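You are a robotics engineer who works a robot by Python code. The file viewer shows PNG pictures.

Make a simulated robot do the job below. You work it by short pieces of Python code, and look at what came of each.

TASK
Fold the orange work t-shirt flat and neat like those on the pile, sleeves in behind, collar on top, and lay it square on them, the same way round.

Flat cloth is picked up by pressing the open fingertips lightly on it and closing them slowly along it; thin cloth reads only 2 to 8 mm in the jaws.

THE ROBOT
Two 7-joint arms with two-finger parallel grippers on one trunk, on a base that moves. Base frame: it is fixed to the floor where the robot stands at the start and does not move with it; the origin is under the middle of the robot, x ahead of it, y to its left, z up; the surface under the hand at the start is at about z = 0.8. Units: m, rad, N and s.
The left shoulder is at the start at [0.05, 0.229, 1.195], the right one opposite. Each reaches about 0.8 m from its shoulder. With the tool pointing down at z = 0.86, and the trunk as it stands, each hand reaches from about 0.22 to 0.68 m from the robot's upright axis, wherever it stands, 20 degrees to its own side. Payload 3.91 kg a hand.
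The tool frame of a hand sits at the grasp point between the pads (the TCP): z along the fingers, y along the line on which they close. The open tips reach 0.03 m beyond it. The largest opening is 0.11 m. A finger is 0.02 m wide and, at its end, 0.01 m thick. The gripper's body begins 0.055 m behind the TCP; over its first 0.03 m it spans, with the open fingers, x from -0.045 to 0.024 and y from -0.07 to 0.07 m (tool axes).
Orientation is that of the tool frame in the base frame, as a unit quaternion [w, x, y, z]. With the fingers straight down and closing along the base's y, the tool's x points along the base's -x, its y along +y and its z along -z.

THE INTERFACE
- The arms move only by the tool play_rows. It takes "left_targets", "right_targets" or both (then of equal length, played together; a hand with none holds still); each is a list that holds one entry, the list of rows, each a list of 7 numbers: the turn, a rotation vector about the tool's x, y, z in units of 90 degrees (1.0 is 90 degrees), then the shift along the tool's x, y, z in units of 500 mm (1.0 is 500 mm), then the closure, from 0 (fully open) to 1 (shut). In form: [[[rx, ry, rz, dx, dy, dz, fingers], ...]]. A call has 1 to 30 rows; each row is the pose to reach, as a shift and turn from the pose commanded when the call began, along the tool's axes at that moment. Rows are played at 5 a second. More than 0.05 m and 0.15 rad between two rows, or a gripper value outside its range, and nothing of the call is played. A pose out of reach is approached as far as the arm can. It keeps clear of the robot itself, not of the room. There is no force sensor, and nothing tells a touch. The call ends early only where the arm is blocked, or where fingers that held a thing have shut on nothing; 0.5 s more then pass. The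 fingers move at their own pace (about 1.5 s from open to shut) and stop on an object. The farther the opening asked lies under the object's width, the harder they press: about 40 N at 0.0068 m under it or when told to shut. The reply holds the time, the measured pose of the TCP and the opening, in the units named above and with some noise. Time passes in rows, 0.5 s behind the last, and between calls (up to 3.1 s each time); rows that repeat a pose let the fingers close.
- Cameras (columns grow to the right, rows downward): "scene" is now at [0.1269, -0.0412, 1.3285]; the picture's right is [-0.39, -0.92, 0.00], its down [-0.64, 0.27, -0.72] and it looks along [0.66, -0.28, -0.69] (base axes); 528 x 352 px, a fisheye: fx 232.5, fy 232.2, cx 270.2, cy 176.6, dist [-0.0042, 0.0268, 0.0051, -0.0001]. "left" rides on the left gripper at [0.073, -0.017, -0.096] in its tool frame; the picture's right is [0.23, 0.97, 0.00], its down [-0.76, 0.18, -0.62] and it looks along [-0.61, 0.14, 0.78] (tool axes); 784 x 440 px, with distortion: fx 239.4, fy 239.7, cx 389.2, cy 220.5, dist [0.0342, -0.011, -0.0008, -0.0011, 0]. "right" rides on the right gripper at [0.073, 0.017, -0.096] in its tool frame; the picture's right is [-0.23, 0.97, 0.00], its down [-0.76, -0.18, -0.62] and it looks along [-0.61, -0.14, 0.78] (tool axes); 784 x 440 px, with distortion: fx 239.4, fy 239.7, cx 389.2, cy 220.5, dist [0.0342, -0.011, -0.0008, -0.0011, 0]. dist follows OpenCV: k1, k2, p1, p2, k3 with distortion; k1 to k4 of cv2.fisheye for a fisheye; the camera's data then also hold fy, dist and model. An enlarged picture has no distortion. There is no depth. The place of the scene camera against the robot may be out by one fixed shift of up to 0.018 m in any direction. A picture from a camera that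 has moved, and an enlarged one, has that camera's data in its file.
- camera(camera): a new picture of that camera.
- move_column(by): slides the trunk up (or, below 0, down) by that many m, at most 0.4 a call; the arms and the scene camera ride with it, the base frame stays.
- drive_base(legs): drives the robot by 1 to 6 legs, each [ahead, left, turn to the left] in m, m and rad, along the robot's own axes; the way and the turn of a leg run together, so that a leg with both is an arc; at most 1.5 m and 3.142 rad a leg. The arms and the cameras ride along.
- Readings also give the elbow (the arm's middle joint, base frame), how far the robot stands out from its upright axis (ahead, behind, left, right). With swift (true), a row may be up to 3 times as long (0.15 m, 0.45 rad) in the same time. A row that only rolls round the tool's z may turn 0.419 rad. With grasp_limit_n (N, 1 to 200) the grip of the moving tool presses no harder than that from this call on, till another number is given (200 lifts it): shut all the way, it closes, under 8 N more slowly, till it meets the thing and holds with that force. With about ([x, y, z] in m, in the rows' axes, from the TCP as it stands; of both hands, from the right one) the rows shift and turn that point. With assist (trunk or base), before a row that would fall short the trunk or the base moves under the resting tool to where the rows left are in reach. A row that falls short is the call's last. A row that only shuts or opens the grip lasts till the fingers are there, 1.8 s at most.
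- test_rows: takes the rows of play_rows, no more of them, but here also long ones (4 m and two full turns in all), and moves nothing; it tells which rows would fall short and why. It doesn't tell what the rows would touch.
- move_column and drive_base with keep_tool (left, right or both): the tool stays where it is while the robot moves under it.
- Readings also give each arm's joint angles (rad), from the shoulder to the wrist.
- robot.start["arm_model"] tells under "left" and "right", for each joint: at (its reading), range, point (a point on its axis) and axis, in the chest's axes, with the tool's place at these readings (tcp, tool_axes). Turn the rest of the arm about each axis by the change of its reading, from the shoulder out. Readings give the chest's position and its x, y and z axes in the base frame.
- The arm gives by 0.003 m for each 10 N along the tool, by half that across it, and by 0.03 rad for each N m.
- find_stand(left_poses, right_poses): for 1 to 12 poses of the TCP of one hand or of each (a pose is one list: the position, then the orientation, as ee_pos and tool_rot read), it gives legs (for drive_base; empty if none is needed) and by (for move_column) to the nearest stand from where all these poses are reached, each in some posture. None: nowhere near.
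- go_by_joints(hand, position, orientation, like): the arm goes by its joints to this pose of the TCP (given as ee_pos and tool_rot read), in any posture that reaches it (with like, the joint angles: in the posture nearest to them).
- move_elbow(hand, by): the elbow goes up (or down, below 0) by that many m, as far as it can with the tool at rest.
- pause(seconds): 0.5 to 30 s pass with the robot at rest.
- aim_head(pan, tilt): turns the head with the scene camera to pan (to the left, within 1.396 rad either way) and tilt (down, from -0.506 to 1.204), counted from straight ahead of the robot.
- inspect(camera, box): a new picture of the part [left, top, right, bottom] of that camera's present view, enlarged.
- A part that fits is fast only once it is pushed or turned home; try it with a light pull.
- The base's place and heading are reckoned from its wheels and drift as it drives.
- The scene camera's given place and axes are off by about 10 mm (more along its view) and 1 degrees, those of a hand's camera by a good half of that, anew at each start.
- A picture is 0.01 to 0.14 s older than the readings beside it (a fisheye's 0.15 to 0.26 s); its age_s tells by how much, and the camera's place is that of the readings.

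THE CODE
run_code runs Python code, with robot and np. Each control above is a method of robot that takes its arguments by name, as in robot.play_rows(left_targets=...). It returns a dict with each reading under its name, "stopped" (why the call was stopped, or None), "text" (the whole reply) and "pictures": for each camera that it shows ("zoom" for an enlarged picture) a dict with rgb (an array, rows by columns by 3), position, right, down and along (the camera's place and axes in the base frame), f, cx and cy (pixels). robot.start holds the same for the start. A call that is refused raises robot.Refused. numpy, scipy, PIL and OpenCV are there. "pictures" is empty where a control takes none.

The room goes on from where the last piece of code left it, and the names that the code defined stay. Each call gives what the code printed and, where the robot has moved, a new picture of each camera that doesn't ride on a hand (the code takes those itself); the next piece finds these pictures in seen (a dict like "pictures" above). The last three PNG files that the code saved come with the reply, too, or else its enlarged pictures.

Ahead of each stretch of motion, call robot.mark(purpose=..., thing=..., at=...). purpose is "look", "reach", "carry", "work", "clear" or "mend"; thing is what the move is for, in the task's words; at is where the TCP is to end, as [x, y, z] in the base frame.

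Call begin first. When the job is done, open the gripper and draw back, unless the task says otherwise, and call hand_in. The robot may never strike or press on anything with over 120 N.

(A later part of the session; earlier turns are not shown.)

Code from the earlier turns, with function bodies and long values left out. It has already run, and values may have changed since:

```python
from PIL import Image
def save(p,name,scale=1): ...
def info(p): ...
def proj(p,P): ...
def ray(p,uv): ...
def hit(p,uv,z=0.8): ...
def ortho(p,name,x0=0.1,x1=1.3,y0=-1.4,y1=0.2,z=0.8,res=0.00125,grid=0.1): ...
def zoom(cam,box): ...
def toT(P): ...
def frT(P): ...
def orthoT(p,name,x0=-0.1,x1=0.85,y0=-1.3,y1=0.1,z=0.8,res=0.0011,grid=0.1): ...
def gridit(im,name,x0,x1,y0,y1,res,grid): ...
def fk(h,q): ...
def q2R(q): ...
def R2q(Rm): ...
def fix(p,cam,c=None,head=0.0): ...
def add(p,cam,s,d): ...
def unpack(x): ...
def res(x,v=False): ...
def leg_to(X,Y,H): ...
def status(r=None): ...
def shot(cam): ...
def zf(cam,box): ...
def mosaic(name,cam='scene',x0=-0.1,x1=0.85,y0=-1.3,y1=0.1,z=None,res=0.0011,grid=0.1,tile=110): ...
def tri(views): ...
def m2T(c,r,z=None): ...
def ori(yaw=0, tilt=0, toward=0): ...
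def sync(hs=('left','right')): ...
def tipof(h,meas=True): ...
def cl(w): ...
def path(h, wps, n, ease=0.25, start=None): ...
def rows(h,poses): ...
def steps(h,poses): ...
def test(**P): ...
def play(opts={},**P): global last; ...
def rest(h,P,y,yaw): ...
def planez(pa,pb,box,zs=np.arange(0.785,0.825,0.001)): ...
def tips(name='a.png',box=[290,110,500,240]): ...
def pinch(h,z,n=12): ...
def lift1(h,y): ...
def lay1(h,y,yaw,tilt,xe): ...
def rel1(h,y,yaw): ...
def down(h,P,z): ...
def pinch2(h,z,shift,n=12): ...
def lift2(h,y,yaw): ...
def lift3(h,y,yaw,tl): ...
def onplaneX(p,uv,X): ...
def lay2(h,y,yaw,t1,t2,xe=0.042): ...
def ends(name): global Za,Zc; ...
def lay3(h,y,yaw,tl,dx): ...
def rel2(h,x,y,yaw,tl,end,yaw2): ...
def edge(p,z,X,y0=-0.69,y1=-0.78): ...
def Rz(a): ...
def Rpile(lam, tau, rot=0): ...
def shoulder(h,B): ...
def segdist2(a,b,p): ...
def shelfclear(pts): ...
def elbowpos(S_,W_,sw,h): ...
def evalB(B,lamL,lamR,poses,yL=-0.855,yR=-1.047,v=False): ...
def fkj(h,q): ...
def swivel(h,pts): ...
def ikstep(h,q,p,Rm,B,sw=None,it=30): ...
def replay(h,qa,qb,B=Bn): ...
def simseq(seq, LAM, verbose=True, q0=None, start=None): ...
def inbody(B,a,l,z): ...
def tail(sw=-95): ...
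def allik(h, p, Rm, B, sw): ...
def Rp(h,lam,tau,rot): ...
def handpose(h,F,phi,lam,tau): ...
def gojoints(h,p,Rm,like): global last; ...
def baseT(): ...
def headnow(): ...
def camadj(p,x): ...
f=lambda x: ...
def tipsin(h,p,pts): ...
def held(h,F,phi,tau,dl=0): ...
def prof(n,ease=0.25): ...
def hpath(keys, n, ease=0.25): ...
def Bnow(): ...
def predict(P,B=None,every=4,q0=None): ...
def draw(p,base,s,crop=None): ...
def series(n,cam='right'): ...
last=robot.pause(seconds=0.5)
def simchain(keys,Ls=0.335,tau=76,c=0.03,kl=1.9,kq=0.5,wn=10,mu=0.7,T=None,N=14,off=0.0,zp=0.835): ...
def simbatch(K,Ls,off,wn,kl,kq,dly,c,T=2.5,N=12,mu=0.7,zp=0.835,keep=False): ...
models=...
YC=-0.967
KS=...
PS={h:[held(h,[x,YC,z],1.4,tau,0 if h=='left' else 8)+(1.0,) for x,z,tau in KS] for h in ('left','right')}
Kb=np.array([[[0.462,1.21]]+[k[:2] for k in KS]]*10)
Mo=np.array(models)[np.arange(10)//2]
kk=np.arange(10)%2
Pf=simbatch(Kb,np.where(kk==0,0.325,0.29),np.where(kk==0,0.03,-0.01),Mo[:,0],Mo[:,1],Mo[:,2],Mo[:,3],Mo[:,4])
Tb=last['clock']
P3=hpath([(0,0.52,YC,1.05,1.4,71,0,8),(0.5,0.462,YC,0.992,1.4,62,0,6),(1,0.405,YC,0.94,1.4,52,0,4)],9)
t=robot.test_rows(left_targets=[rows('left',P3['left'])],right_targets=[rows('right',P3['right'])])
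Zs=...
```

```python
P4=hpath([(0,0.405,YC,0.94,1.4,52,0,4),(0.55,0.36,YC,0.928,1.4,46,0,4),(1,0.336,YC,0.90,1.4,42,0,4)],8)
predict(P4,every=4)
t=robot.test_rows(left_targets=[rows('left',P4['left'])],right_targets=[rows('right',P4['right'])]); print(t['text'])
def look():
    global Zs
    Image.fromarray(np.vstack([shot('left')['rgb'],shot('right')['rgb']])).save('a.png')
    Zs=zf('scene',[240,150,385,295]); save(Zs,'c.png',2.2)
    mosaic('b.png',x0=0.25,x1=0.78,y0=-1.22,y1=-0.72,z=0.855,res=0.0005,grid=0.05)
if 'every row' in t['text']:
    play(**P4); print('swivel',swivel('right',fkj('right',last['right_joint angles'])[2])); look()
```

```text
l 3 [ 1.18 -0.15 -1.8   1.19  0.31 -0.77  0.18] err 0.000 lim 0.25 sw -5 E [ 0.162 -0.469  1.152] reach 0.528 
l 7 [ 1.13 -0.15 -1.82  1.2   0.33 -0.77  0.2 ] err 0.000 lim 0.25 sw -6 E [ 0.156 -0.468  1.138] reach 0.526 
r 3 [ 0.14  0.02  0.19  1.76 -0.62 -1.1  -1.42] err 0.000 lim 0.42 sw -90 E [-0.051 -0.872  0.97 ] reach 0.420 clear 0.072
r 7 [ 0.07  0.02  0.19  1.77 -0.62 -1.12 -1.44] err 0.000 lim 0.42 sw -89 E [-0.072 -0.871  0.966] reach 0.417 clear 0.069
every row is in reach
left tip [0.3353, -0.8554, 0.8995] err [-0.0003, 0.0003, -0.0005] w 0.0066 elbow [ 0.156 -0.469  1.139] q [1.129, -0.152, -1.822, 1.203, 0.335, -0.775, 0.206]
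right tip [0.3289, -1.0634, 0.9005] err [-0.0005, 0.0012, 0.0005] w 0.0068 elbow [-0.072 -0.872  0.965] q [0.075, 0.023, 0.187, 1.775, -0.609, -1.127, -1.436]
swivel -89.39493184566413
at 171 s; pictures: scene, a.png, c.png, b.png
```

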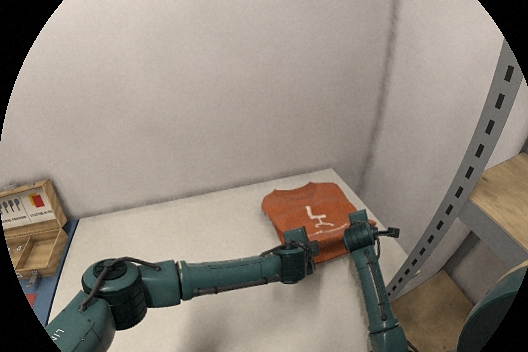

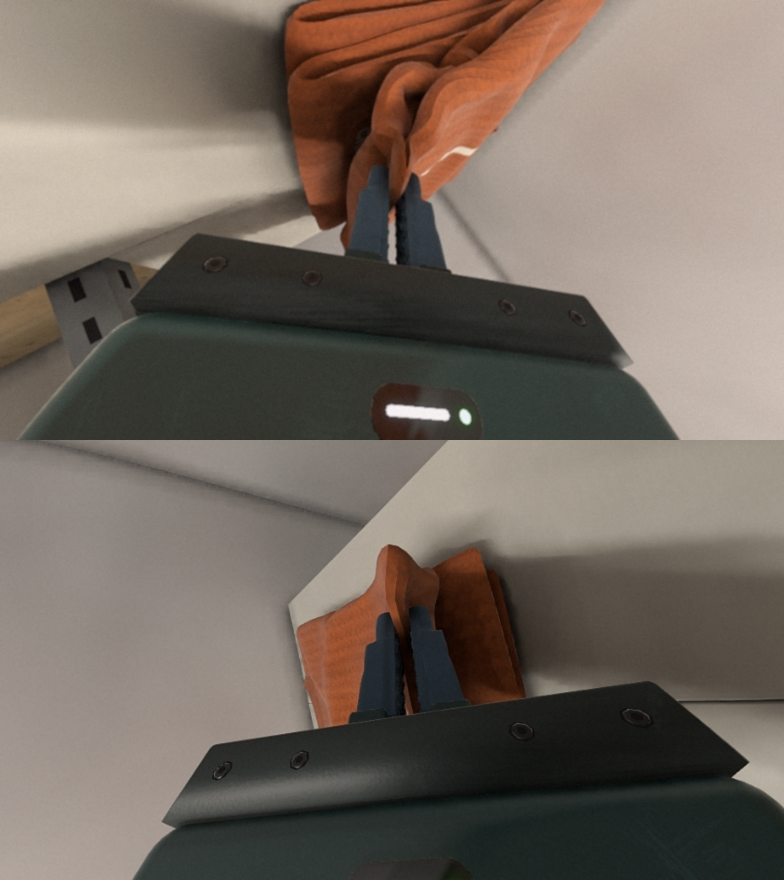

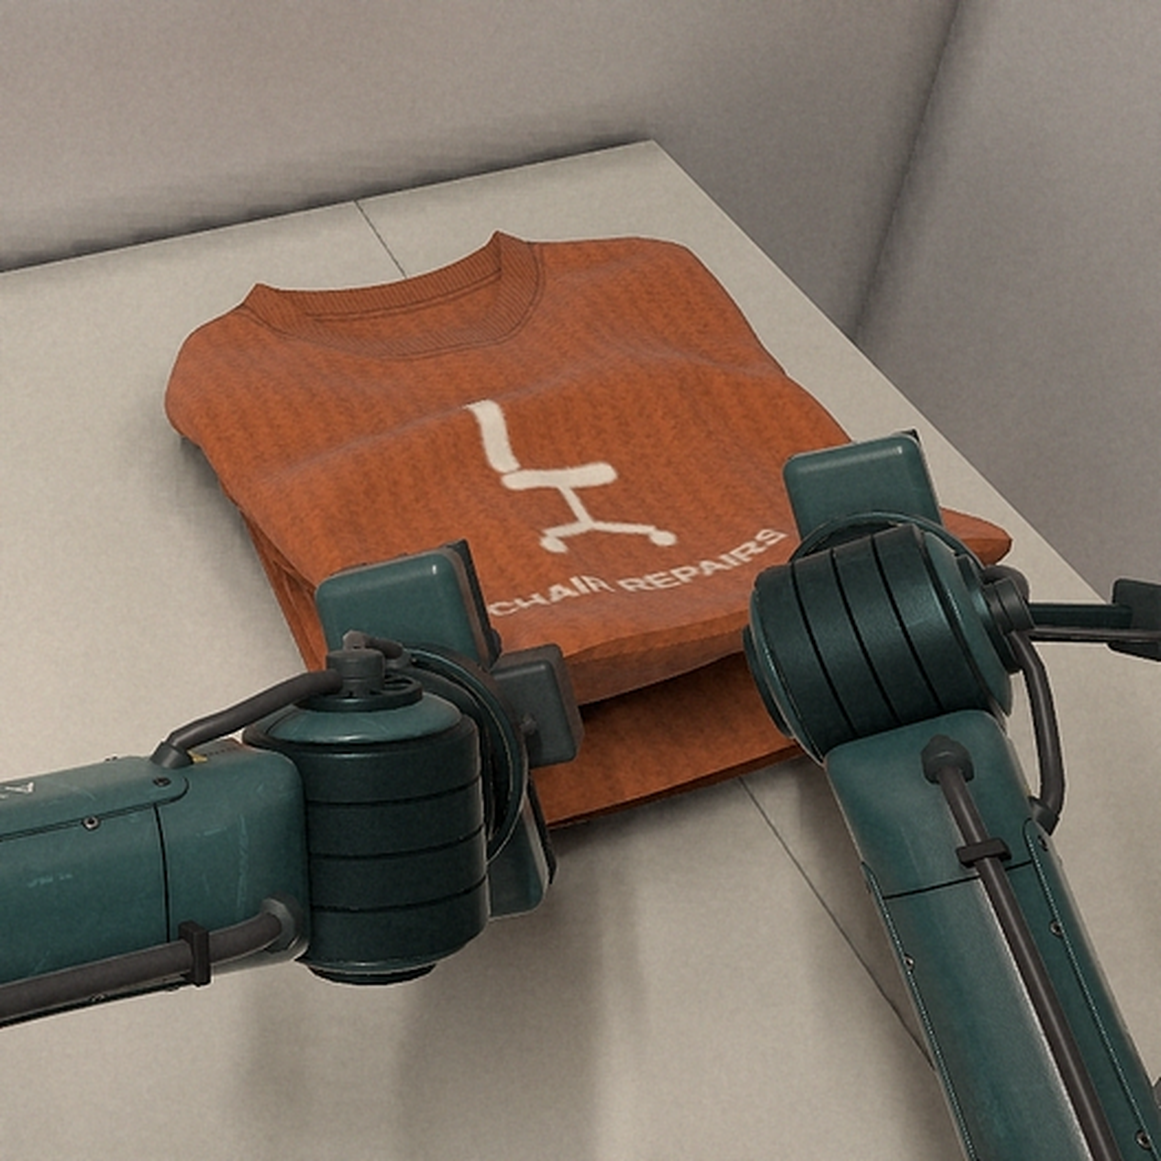

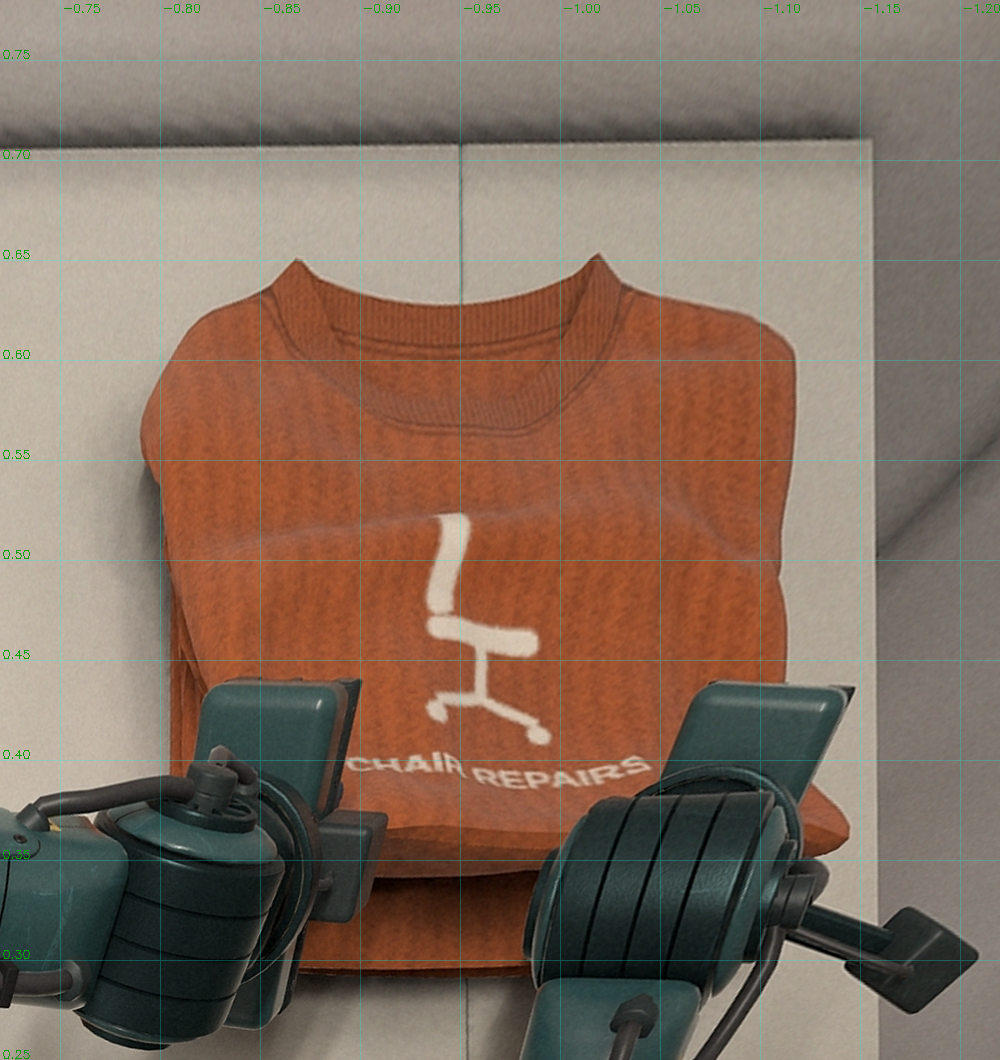

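```python
Zl=zf('left',[270,0,660,220]); save(Zl,'a.png',2)
Zr=zf('right',[260,80,560,280]); save(Zr,'b.png',1.6)
Zs2=zf('scene',[250,185,320,255]); save(Zs2,'c.png',2)
```

```text
at 176 s; pictures: a.png, b.png, c.png
```

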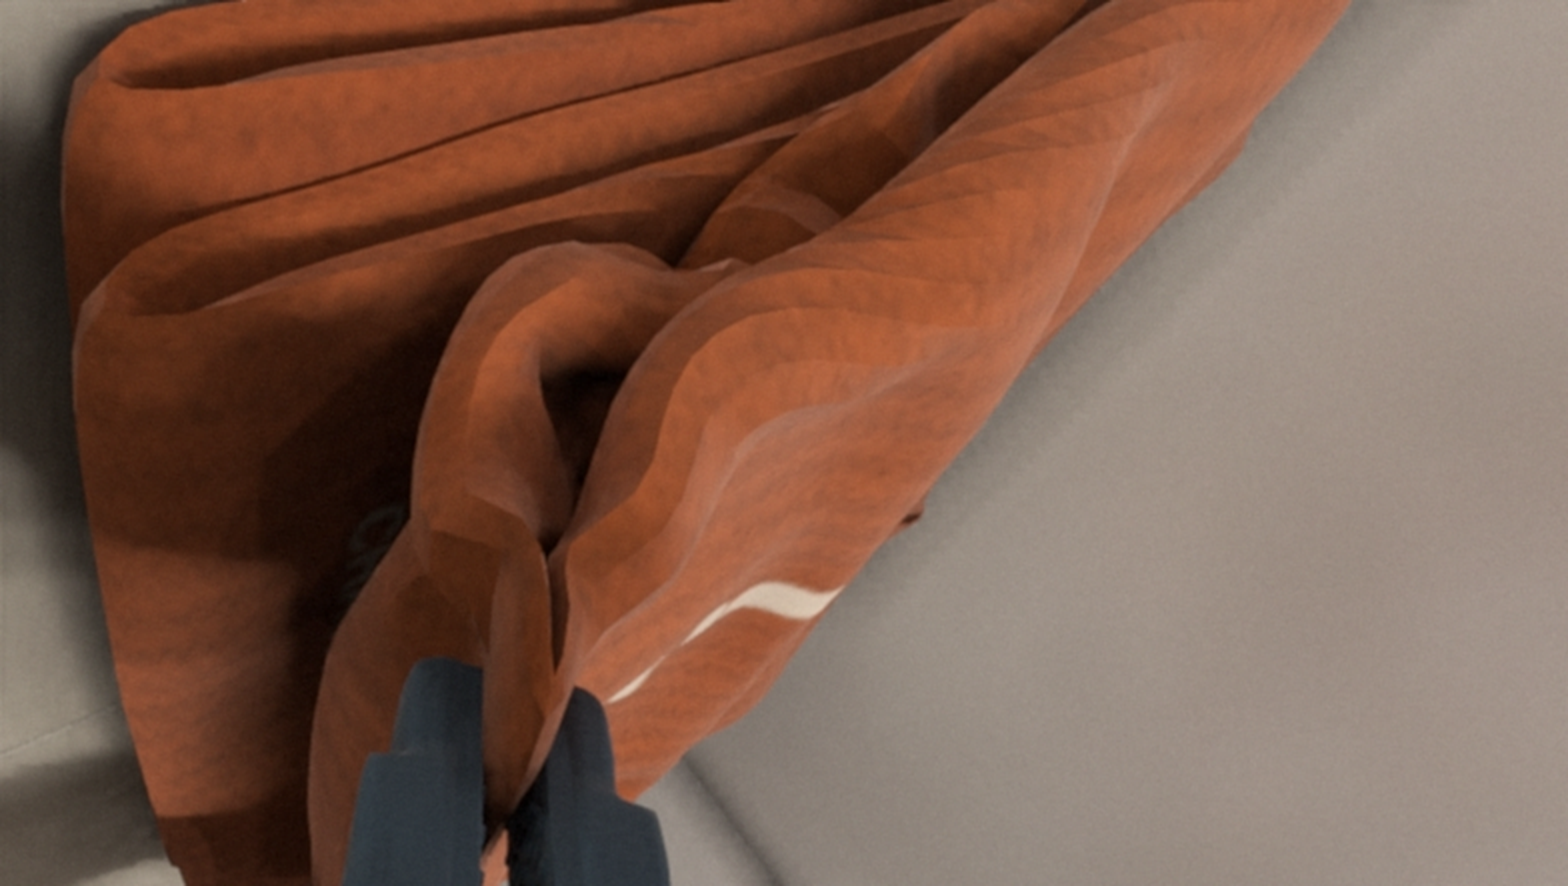

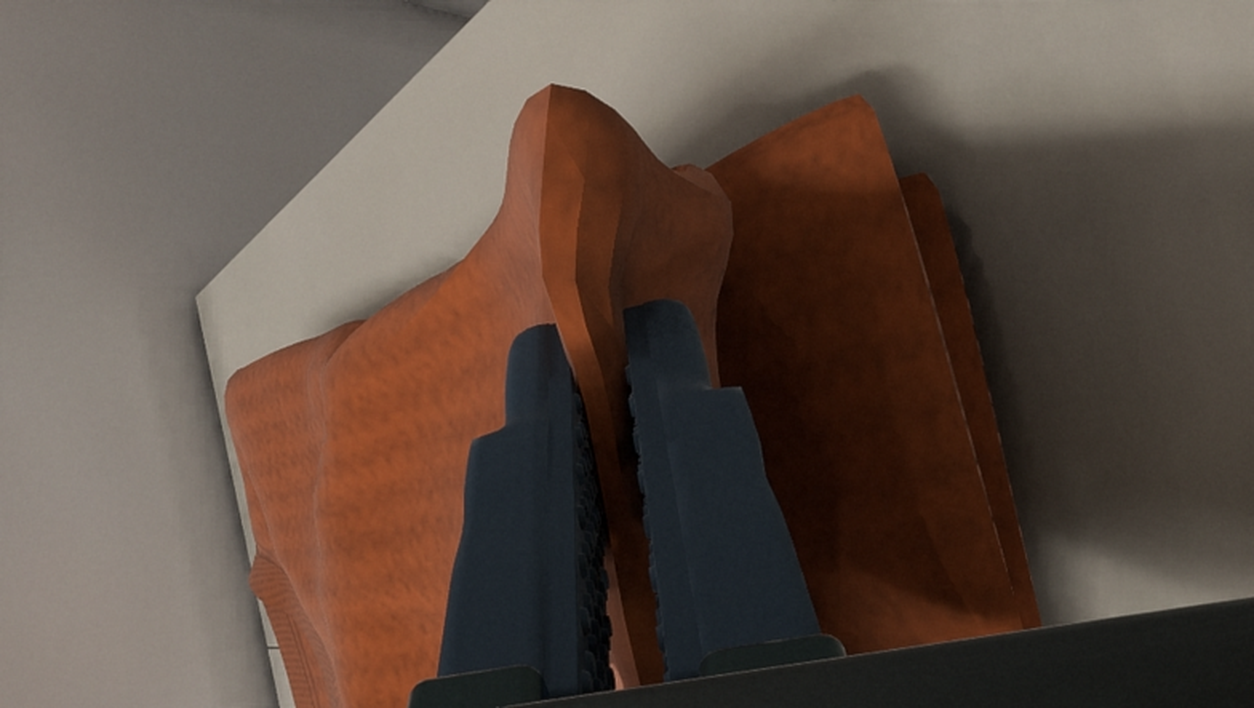

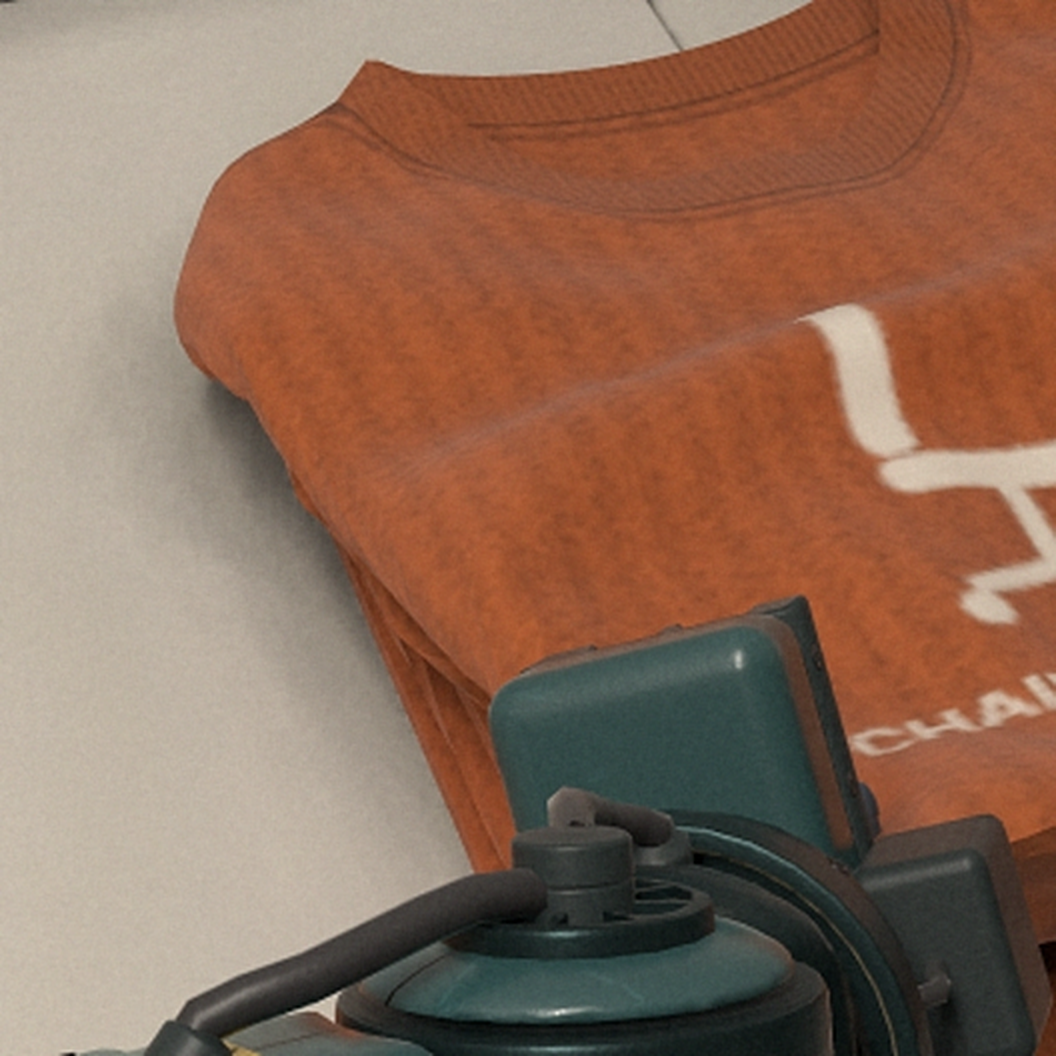

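```python
P5=hpath([(0,0.336,YC,0.90,1.4,42,0,4),(0.5,0.368,YC,0.955,1.4,40,0,4),(1,0.412,YC-0.003,1.005,1.4,44,0,4)],8)
predict(P5,every=4)
t=robot.test_rows(left_targets=[rows('left',P5['left'])],right_targets=[rows('right',P5['right'])]); print(t['text'])
if 'every row' in t['text']:
    robot.mark(purpose='mend',thing='folded orange t-shirt: draw the wave out of its lower half',at=frT([0.395,-0.843,1.025]).tolist())
    play(**P5); print('swivel',swivel('right',fkj('right',last['right_joint angles'])[2]))
    Zl=zf('left',[130,0,560,260]); save(Zl,'a.png',1.8)
    Zr=zf('right',[300,40,700,270]); save(Zr,'b.png',1.6)
    Zs=zf('scene',[240,140,385,285]); save(Zs,'c.png',2.2)
```

```text
l 3 [ 1.27 -0.14 -1.77  1.2   0.58 -0.76  0.06] err 0.000 lim 0.26 sw -2 E [ 0.173 -0.466  1.178] reach 0.527 
l 7 [ 1.36 -0.17 -1.74  1.1   0.68 -0.73 -0.05] err 0.000 lim 0.23 sw 0 E [ 0.178 -0.475  1.206] reach 0.541 
r 3 [ 0.24  0.04  0.17  1.77 -0.59 -1.29 -1.55] err 0.000 lim 0.44 sw -89 E [-0.022 -0.878  0.977] reach 0.417 clear 0.074
r 7 [ 0.4   0.06  0.16  1.7  -0.59 -1.31 -1.56] err 0.000 lim 0.46 sw -90 E [ 0.023 -0.882  0.995] reach 0.433 clear 0.077
every row is in reach
left tip [0.4116, -0.8589, 1.005] err [-0.0, -0.0003, -0.0] w 0.0066 elbow [ 0.178 -0.475  1.206] q [1.356, -0.171, -1.735, 1.096, 0.672, -0.723, -0.044]
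right tip [0.4049, -1.0667, 1.0057] err [-0.0004, 0.001, 0.0007] w 0.0068 elbow [ 0.023 -0.881  0.996] q [0.398, 0.052, 0.166, 1.7, -0.592, -1.306, -1.56]
swivel -91.0217656203742
at 179 s; pictures: scene, a.png, b.png, c.png
```

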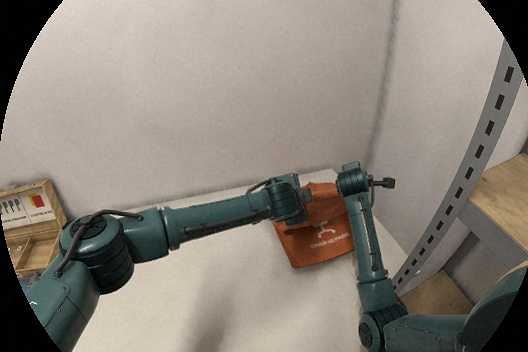

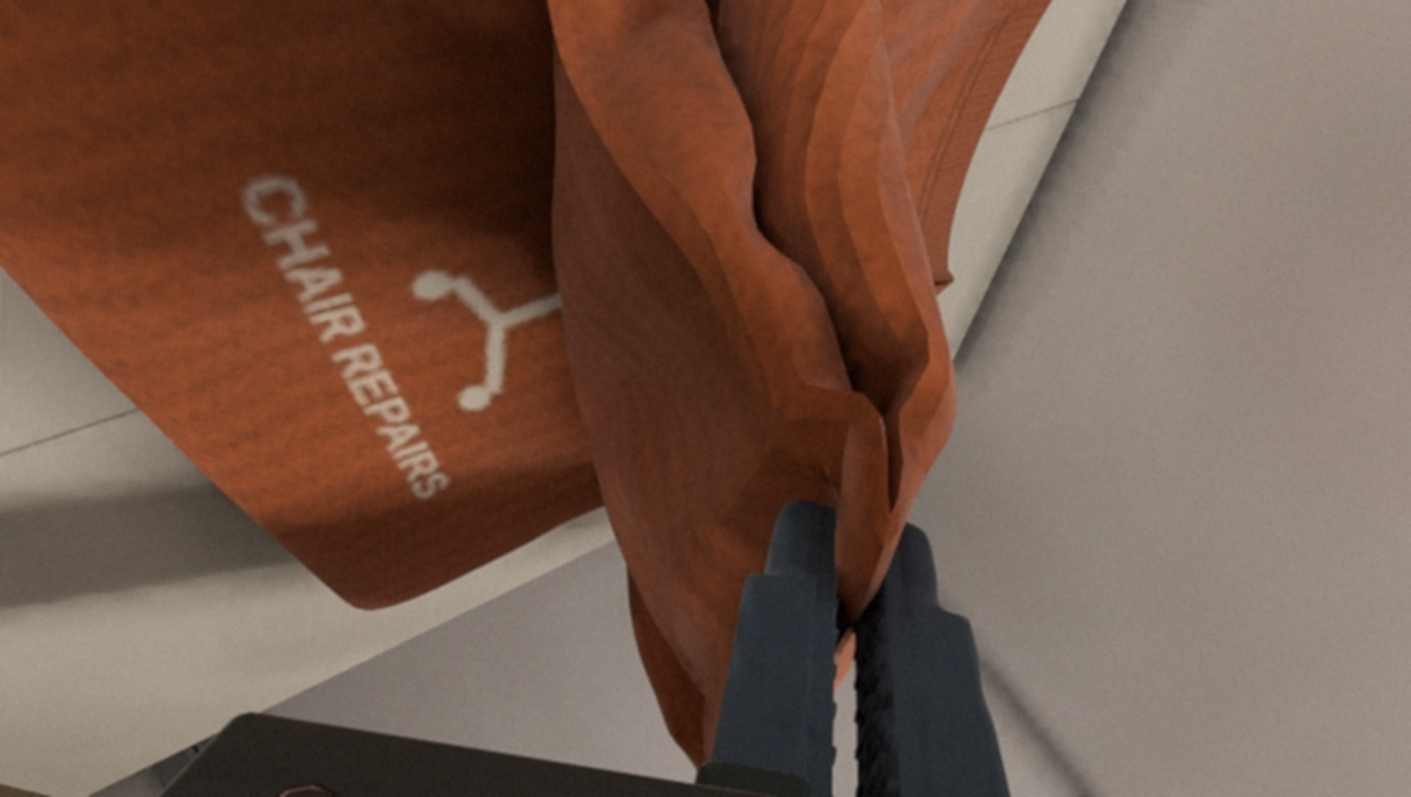

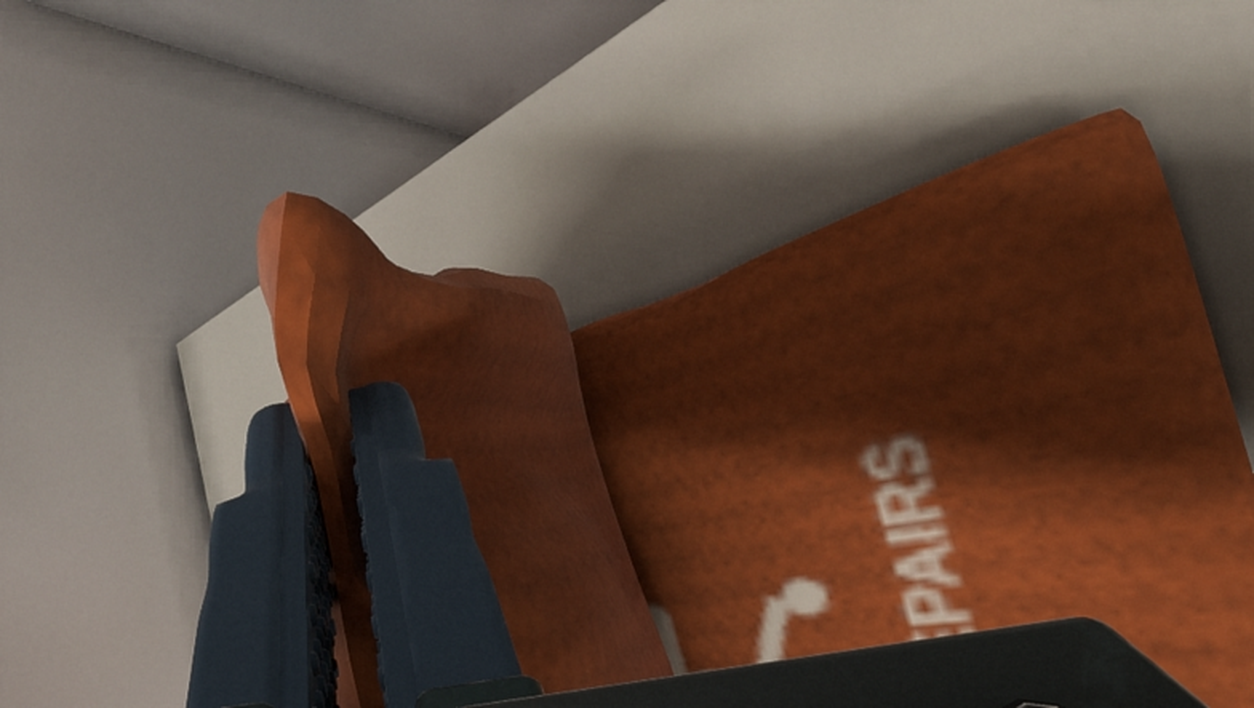

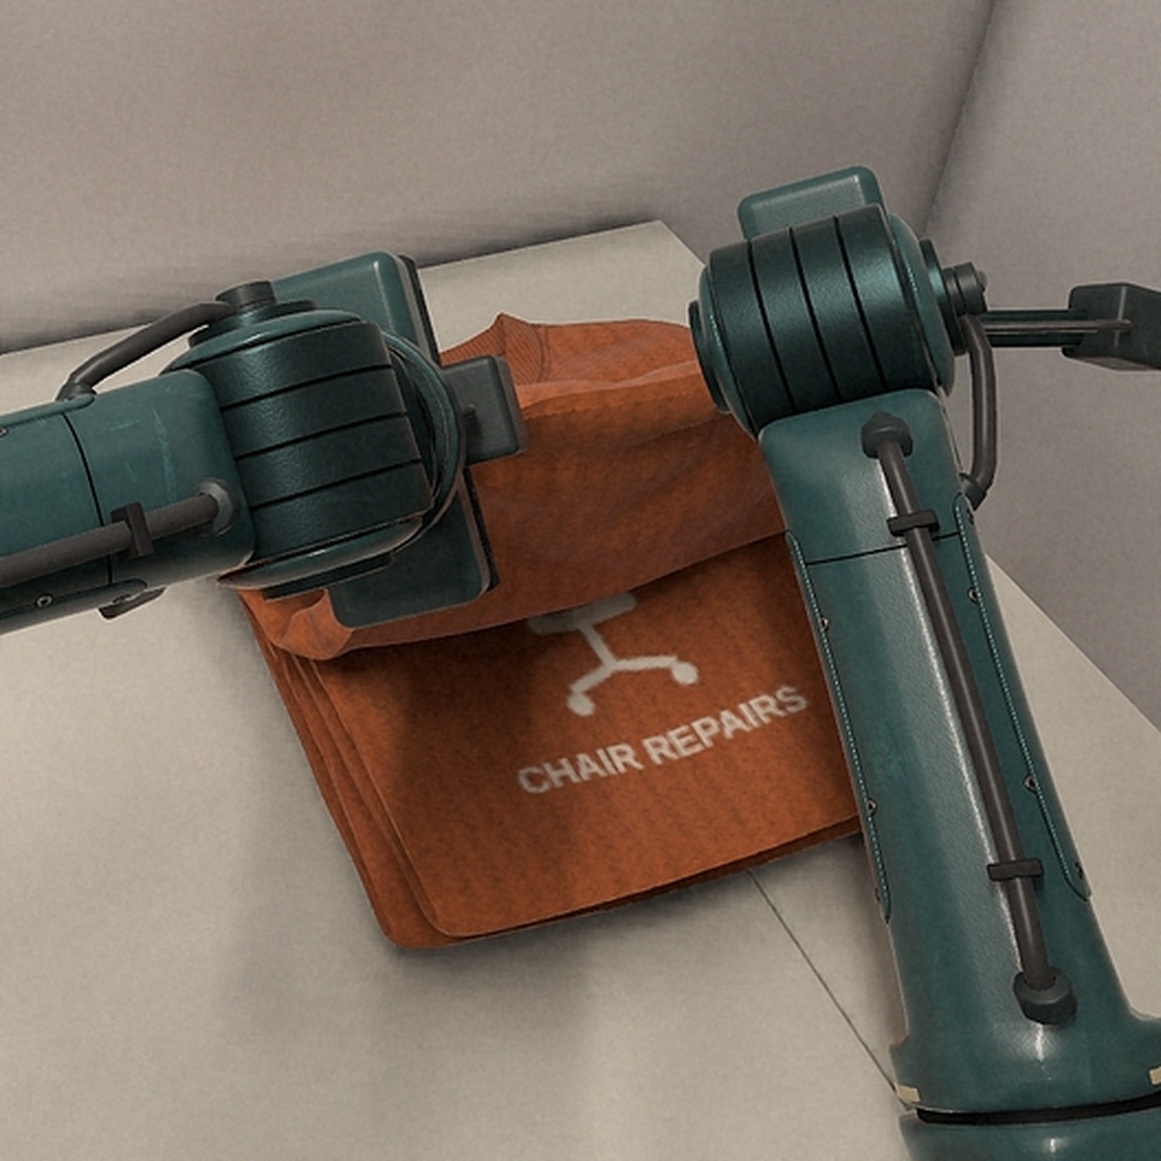

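```python
status()
look()
P=hpath([(0,0.412,-0.970,1.005,1.4,44,0,4),(0.35,0.37,-0.972,0.95,1.4,30,0,4),(0.75,0.343,-0.972,0.90,1.4,22,0,4),(1,0.333,-0.972,0.872,1.4,25,0,4)],14)
predict(P,every=2)
print(test(**P))
```

```text
t 179.0 stopped None base [-0.166 -0.633  0.003] chest z 1.2741 out [0.59, 0.3, 0.3, 0.44]
left [0.3932, -0.8443, 1.0236] z [ 0.61 -0.49 -0.62] x [ 0.33  0.87 -0.36] w 0.0066 elbow [ 0.178 -0.475  1.206] q [1.356, -0.171, -1.735, 1.096, 0.672, -0.723, -0.044]
right [0.3889, -1.0478, 1.0227] z [ 0.53 -0.63 -0.57] x [-0.43 -0.78  0.46] w 0.0068 elbow [ 0.023 -0.881  0.996] q [0.398, 0.052, 0.166, 1.7, -0.592, -1.306, -1.56]
l 1 [ 1.34 -0.17 -1.73  1.1   0.73 -0.73 -0.07] err 0.000 lim 0.23 sw 0 E [ 0.177 -0.475  1.203] reach 0.542 
l 3 [ 1.31 -0.18 -1.73  1.08  0.85 -0.73 -0.12] err 0.000 lim 0.22 sw -2 E [ 0.175 -0.477  1.194] reach 0.544 
l 5 [ 1.27 -0.18 -1.73  1.06  0.94 -0.73 -0.17] err 0.000 lim 0.22 sw -3 E [ 0.171 -0.479  1.182] reach 0.547 
l 7 [ 1.23 -0.19 -1.73  1.02  1.02 -0.72 -0.23] err 0.000 lim 0.21 sw -5 E [ 0.166 -0.482  1.171] reach 0.553 
l 9 [ 1.19 -0.2  -1.74  0.99  1.03 -0.7  -0.24] err 0.000 lim 0.20 sw -6 E [ 0.161 -0.484  1.16 ] reach 0.556 
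l 11 [ 1.16 -0.21 -1.77  0.99  0.95 -0.67 -0.18] err 0.000 lim 0.19 sw -5 E [ 0.156 -0.485  1.15 ] reach 0.556 
l 13 [ 1.14 -0.21 -1.79  0.99  0.88 -0.65 -0.13] err 0.000 lim 0.19 sw -5 E [ 0.154 -0.486  1.145] reach 0.555 
r 1 [ 0.38  0.06  0.17  1.7  -0.59 -1.34 -1.59] err 0.000 lim 0.46 sw -90 E [ 0.019 -0.882  0.994] reach 0.433 clear 0.076
r 3 [ 0.35  0.06  0.16  1.69 -0.59 -1.4  -1.64] err 0.000 lim 0.46 sw -90 E [ 0.01  -0.883  0.991] reach 0.435 clear 0.074
r 5 [ 0.32  0.06  0.16  1.67 -0.6  -1.43 -1.66] err 0.000 lim 0.46 sw -89 E [ 0.001 -0.883  0.987] reach 0.439 clear 0.073
r 7 [ 0.3   0.06  0.16  1.64 -0.61 -1.45 -1.68] err 0.000 lim 0.46 sw -89 E [-0.005 -0.883  0.984] reach 0.446 clear 0.073
r 9 [ 0.26  0.06  0.16  1.62 -0.61 -1.43 -1.67] err 0.000 lim 0.46 sw -88 E [-0.015 -0.883  0.981] reach 0.450 clear 0.072
r 11 [ 0.22  0.06  0.16  1.61 -0.61 -1.37 -1.62] err 0.000 lim 0.46 sw -88 E [-0.029 -0.882  0.976] reach 0.451 clear 0.071
r 13 [ 0.19  0.05  0.17  1.61 -0.61 -1.33 -1.59] err 0.000 lim 0.45 sw -88 E [-0.036 -0.881  0.974] reach 0.451 clear 0.070
left max step (np.float64(0.016), 0.062)
right max step (np.float64(0.016), 0.062)
every row is in reach
None
at 179 s; pictures: scene, a.png, c.png, b.png
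```

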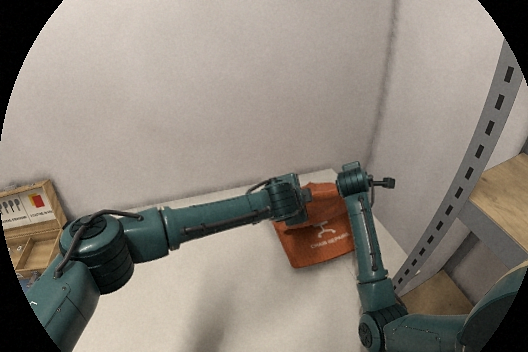

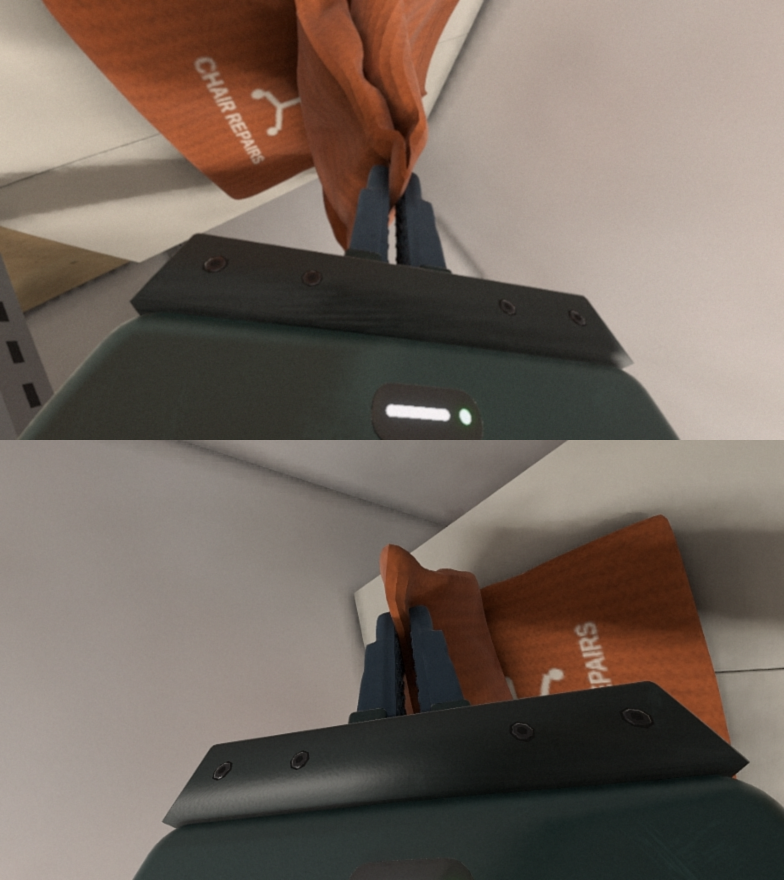

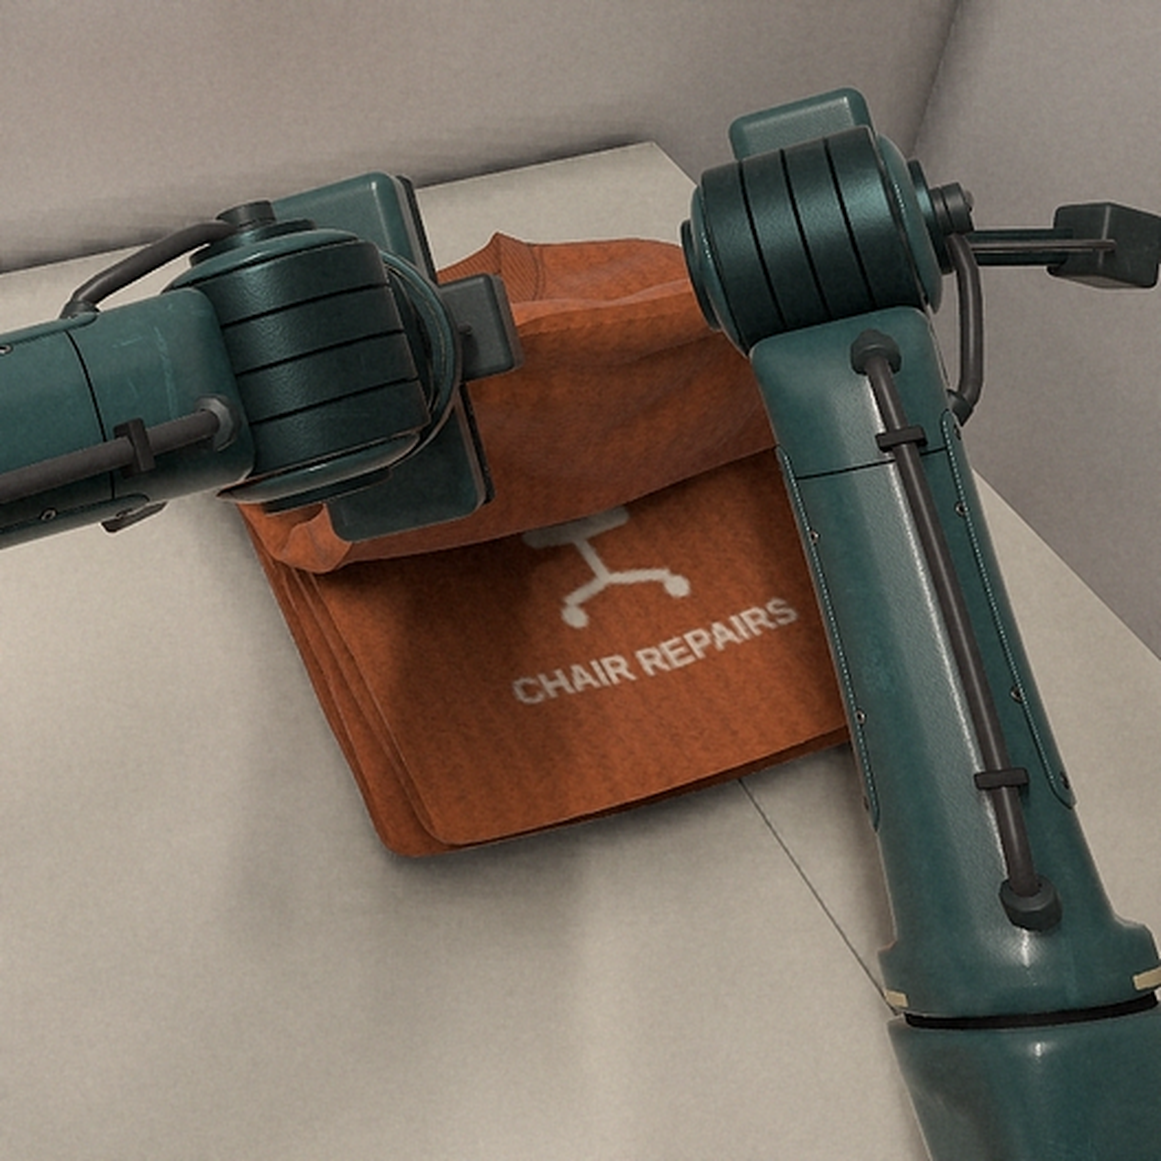

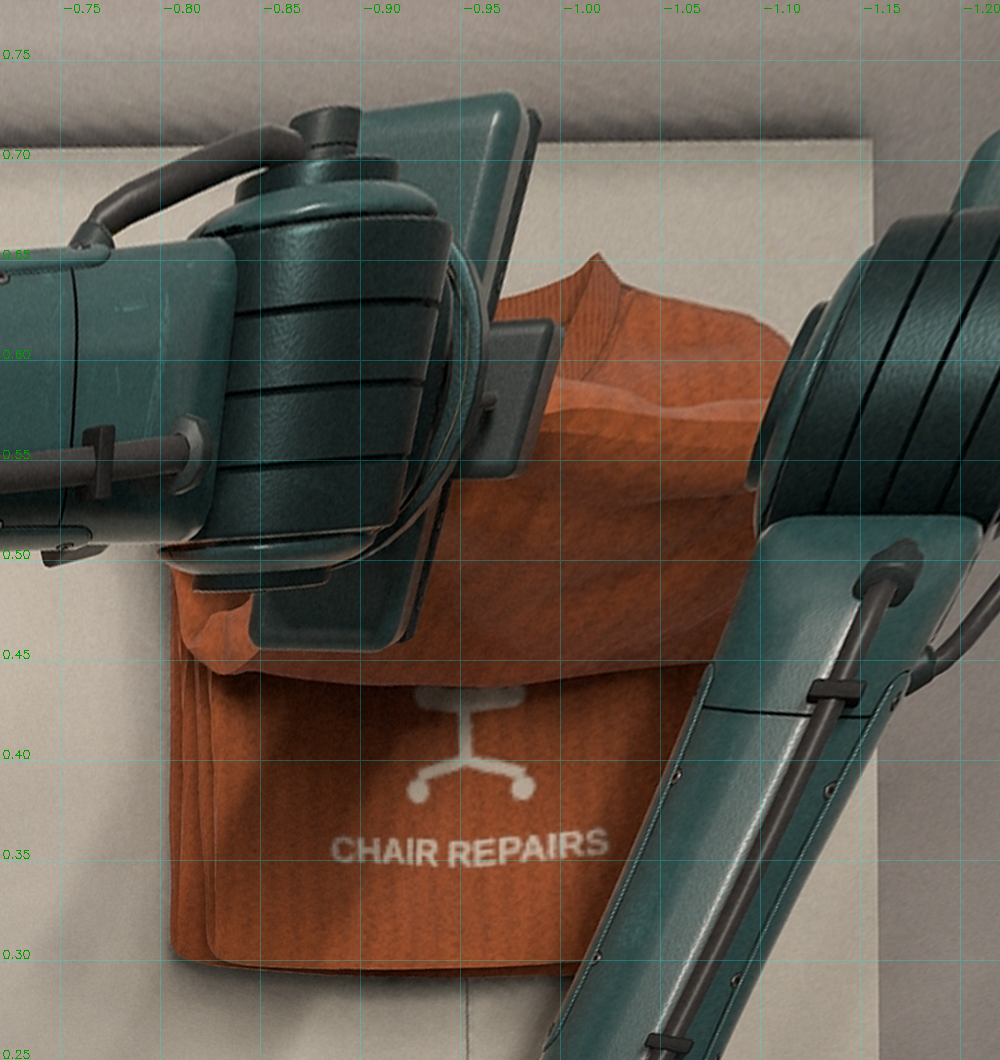

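```python
P=hpath([(0,0.412,-0.970,1.005,1.4,44,0,4),(0.47,0.368,-0.972,0.955,1.4,31,0,4),(1,0.338,-0.972,0.902,1.4,22,0,4)],11)
print(test(**P))
robot.mark(purpose="carry",thing="orange work t-shirt",at=frT([0.333,-0.972,0.872]).tolist())
play(**P)
status()
look()
```

```text
left max step (np.float64(0.015), 0.055)
right max step (np.float64(0.015), 0.055)
every row is in reach
None
left tip [0.3373, -0.8609, 0.902] err [-0.0003, -0.0002, 0.0] w 0.0066 elbow [ 0.161 -0.481  1.158] q [1.185, -0.192, -1.716, 1.026, 0.99, -0.728, -0.215]
right tip [0.3315, -1.0683, 0.9027] err [0.0001, 0.0014, 0.0007] w 0.0068 elbow [-0.016 -0.881  0.98 ] q [0.262, 0.054, 0.164, 1.646, -0.613, -1.452, -1.682]
t 181.9 stopped None base [-0.166 -0.633  0.003] chest z 1.2736 out [0.53, 0.3, 0.3, 0.44]
left [0.3271, -0.8462, 0.9261] z [ 0.34 -0.49 -0.8 ] x [ 0.17  0.87 -0.46] w 0.0066 elbow [ 0.161 -0.481  1.158] q [1.185, -0.192, -1.716, 1.026, 0.99, -0.728, -0.215]
right [0.3231, -1.0493, 0.9243] z [ 0.28 -0.63 -0.72] x [-0.22 -0.77  0.59] w 0.0068 elbow [-0.016 -0.881  0.98 ] q [0.262, 0.054, 0.164, 1.646, -0.613, -1.452, -1.682]
at 182 s; pictures: scene, a.png, c.png, b.png
```

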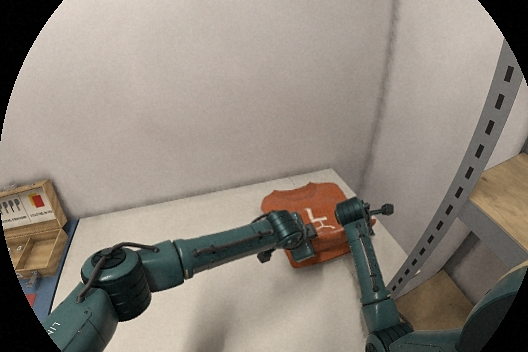

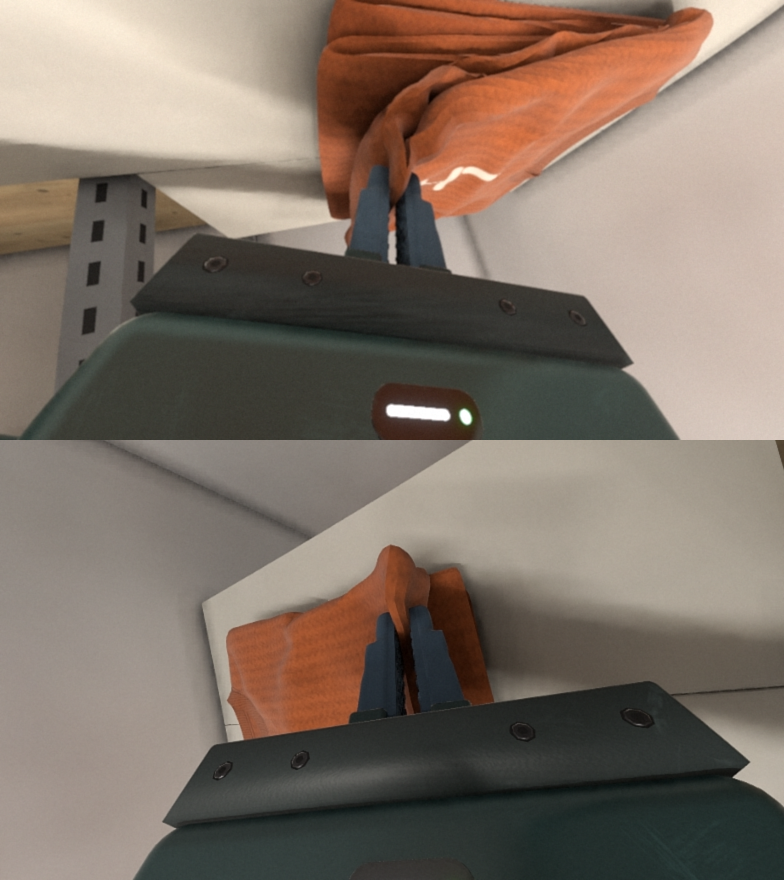

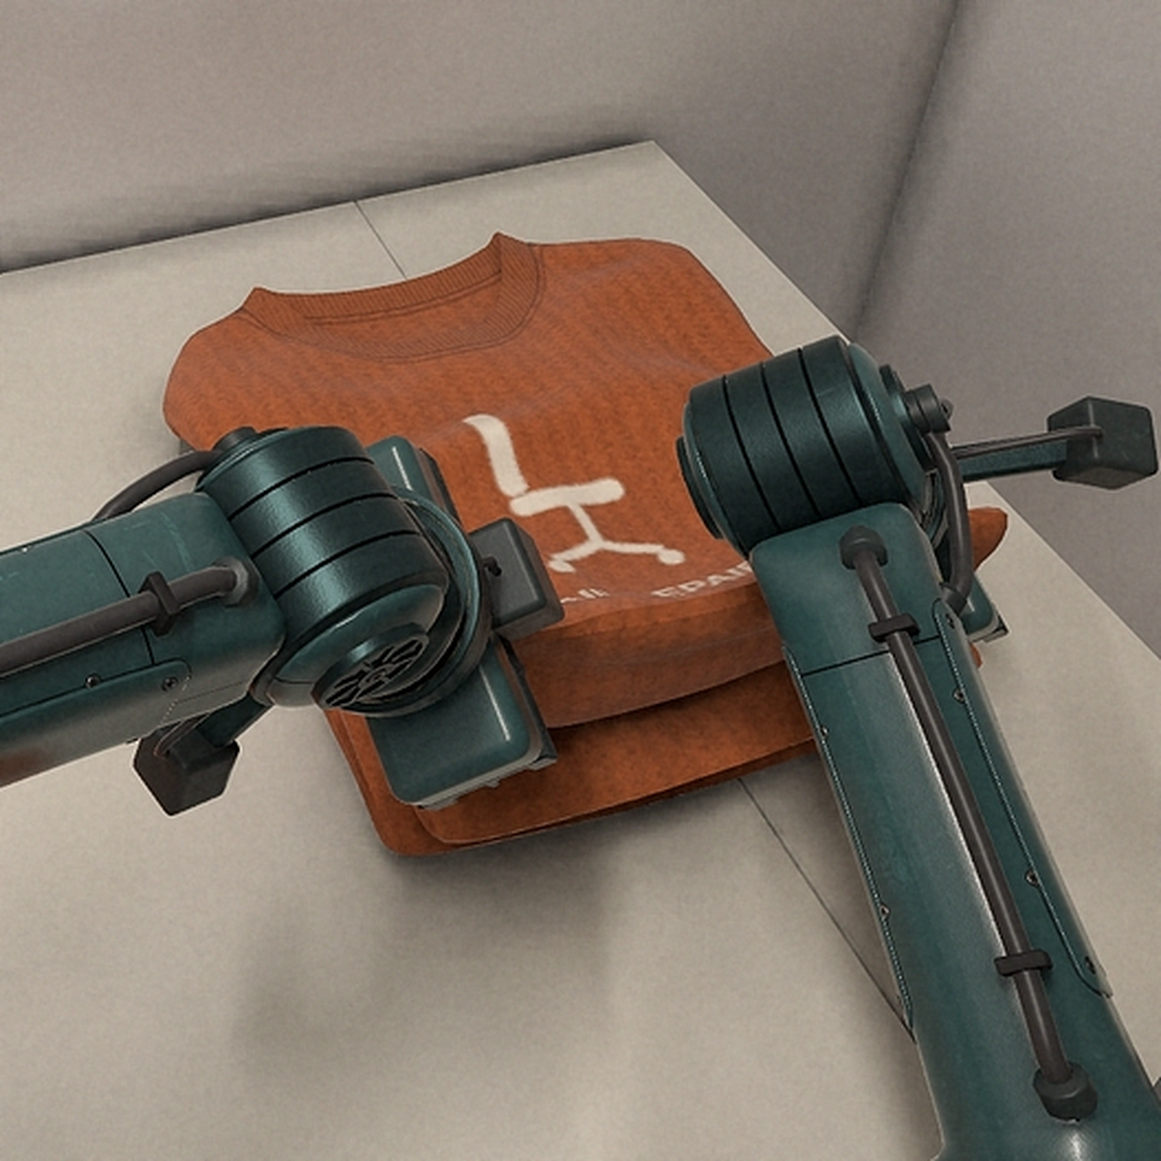

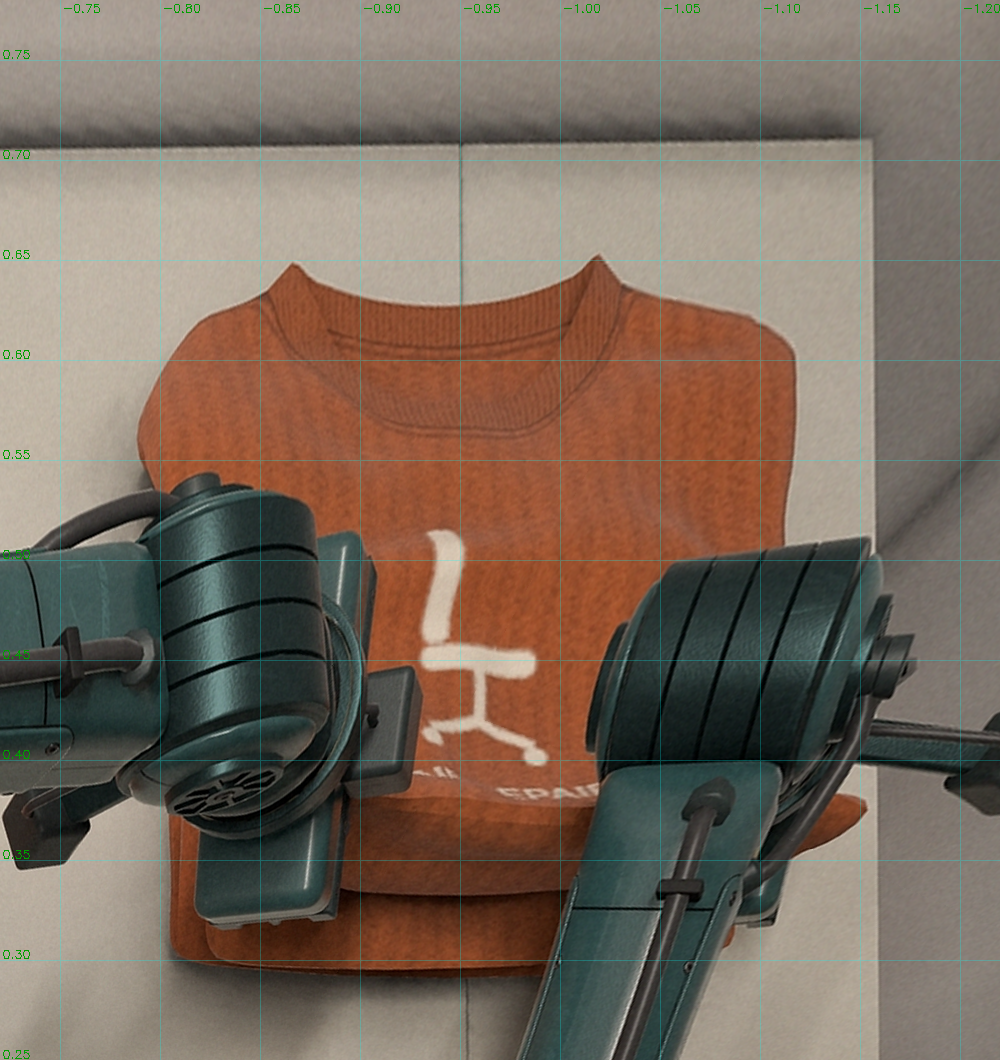

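```python
a=zf('left',[280,0,600,260]); save(a,'a.png',1)
b=zf('right',[250,60,560,290]); save(b,'b.png',1)
c=zf('left',[450,0,784,220]); save(c,'c.png',1)
```

```text
at 182 s; pictures: a.png, b.png, c.png
```

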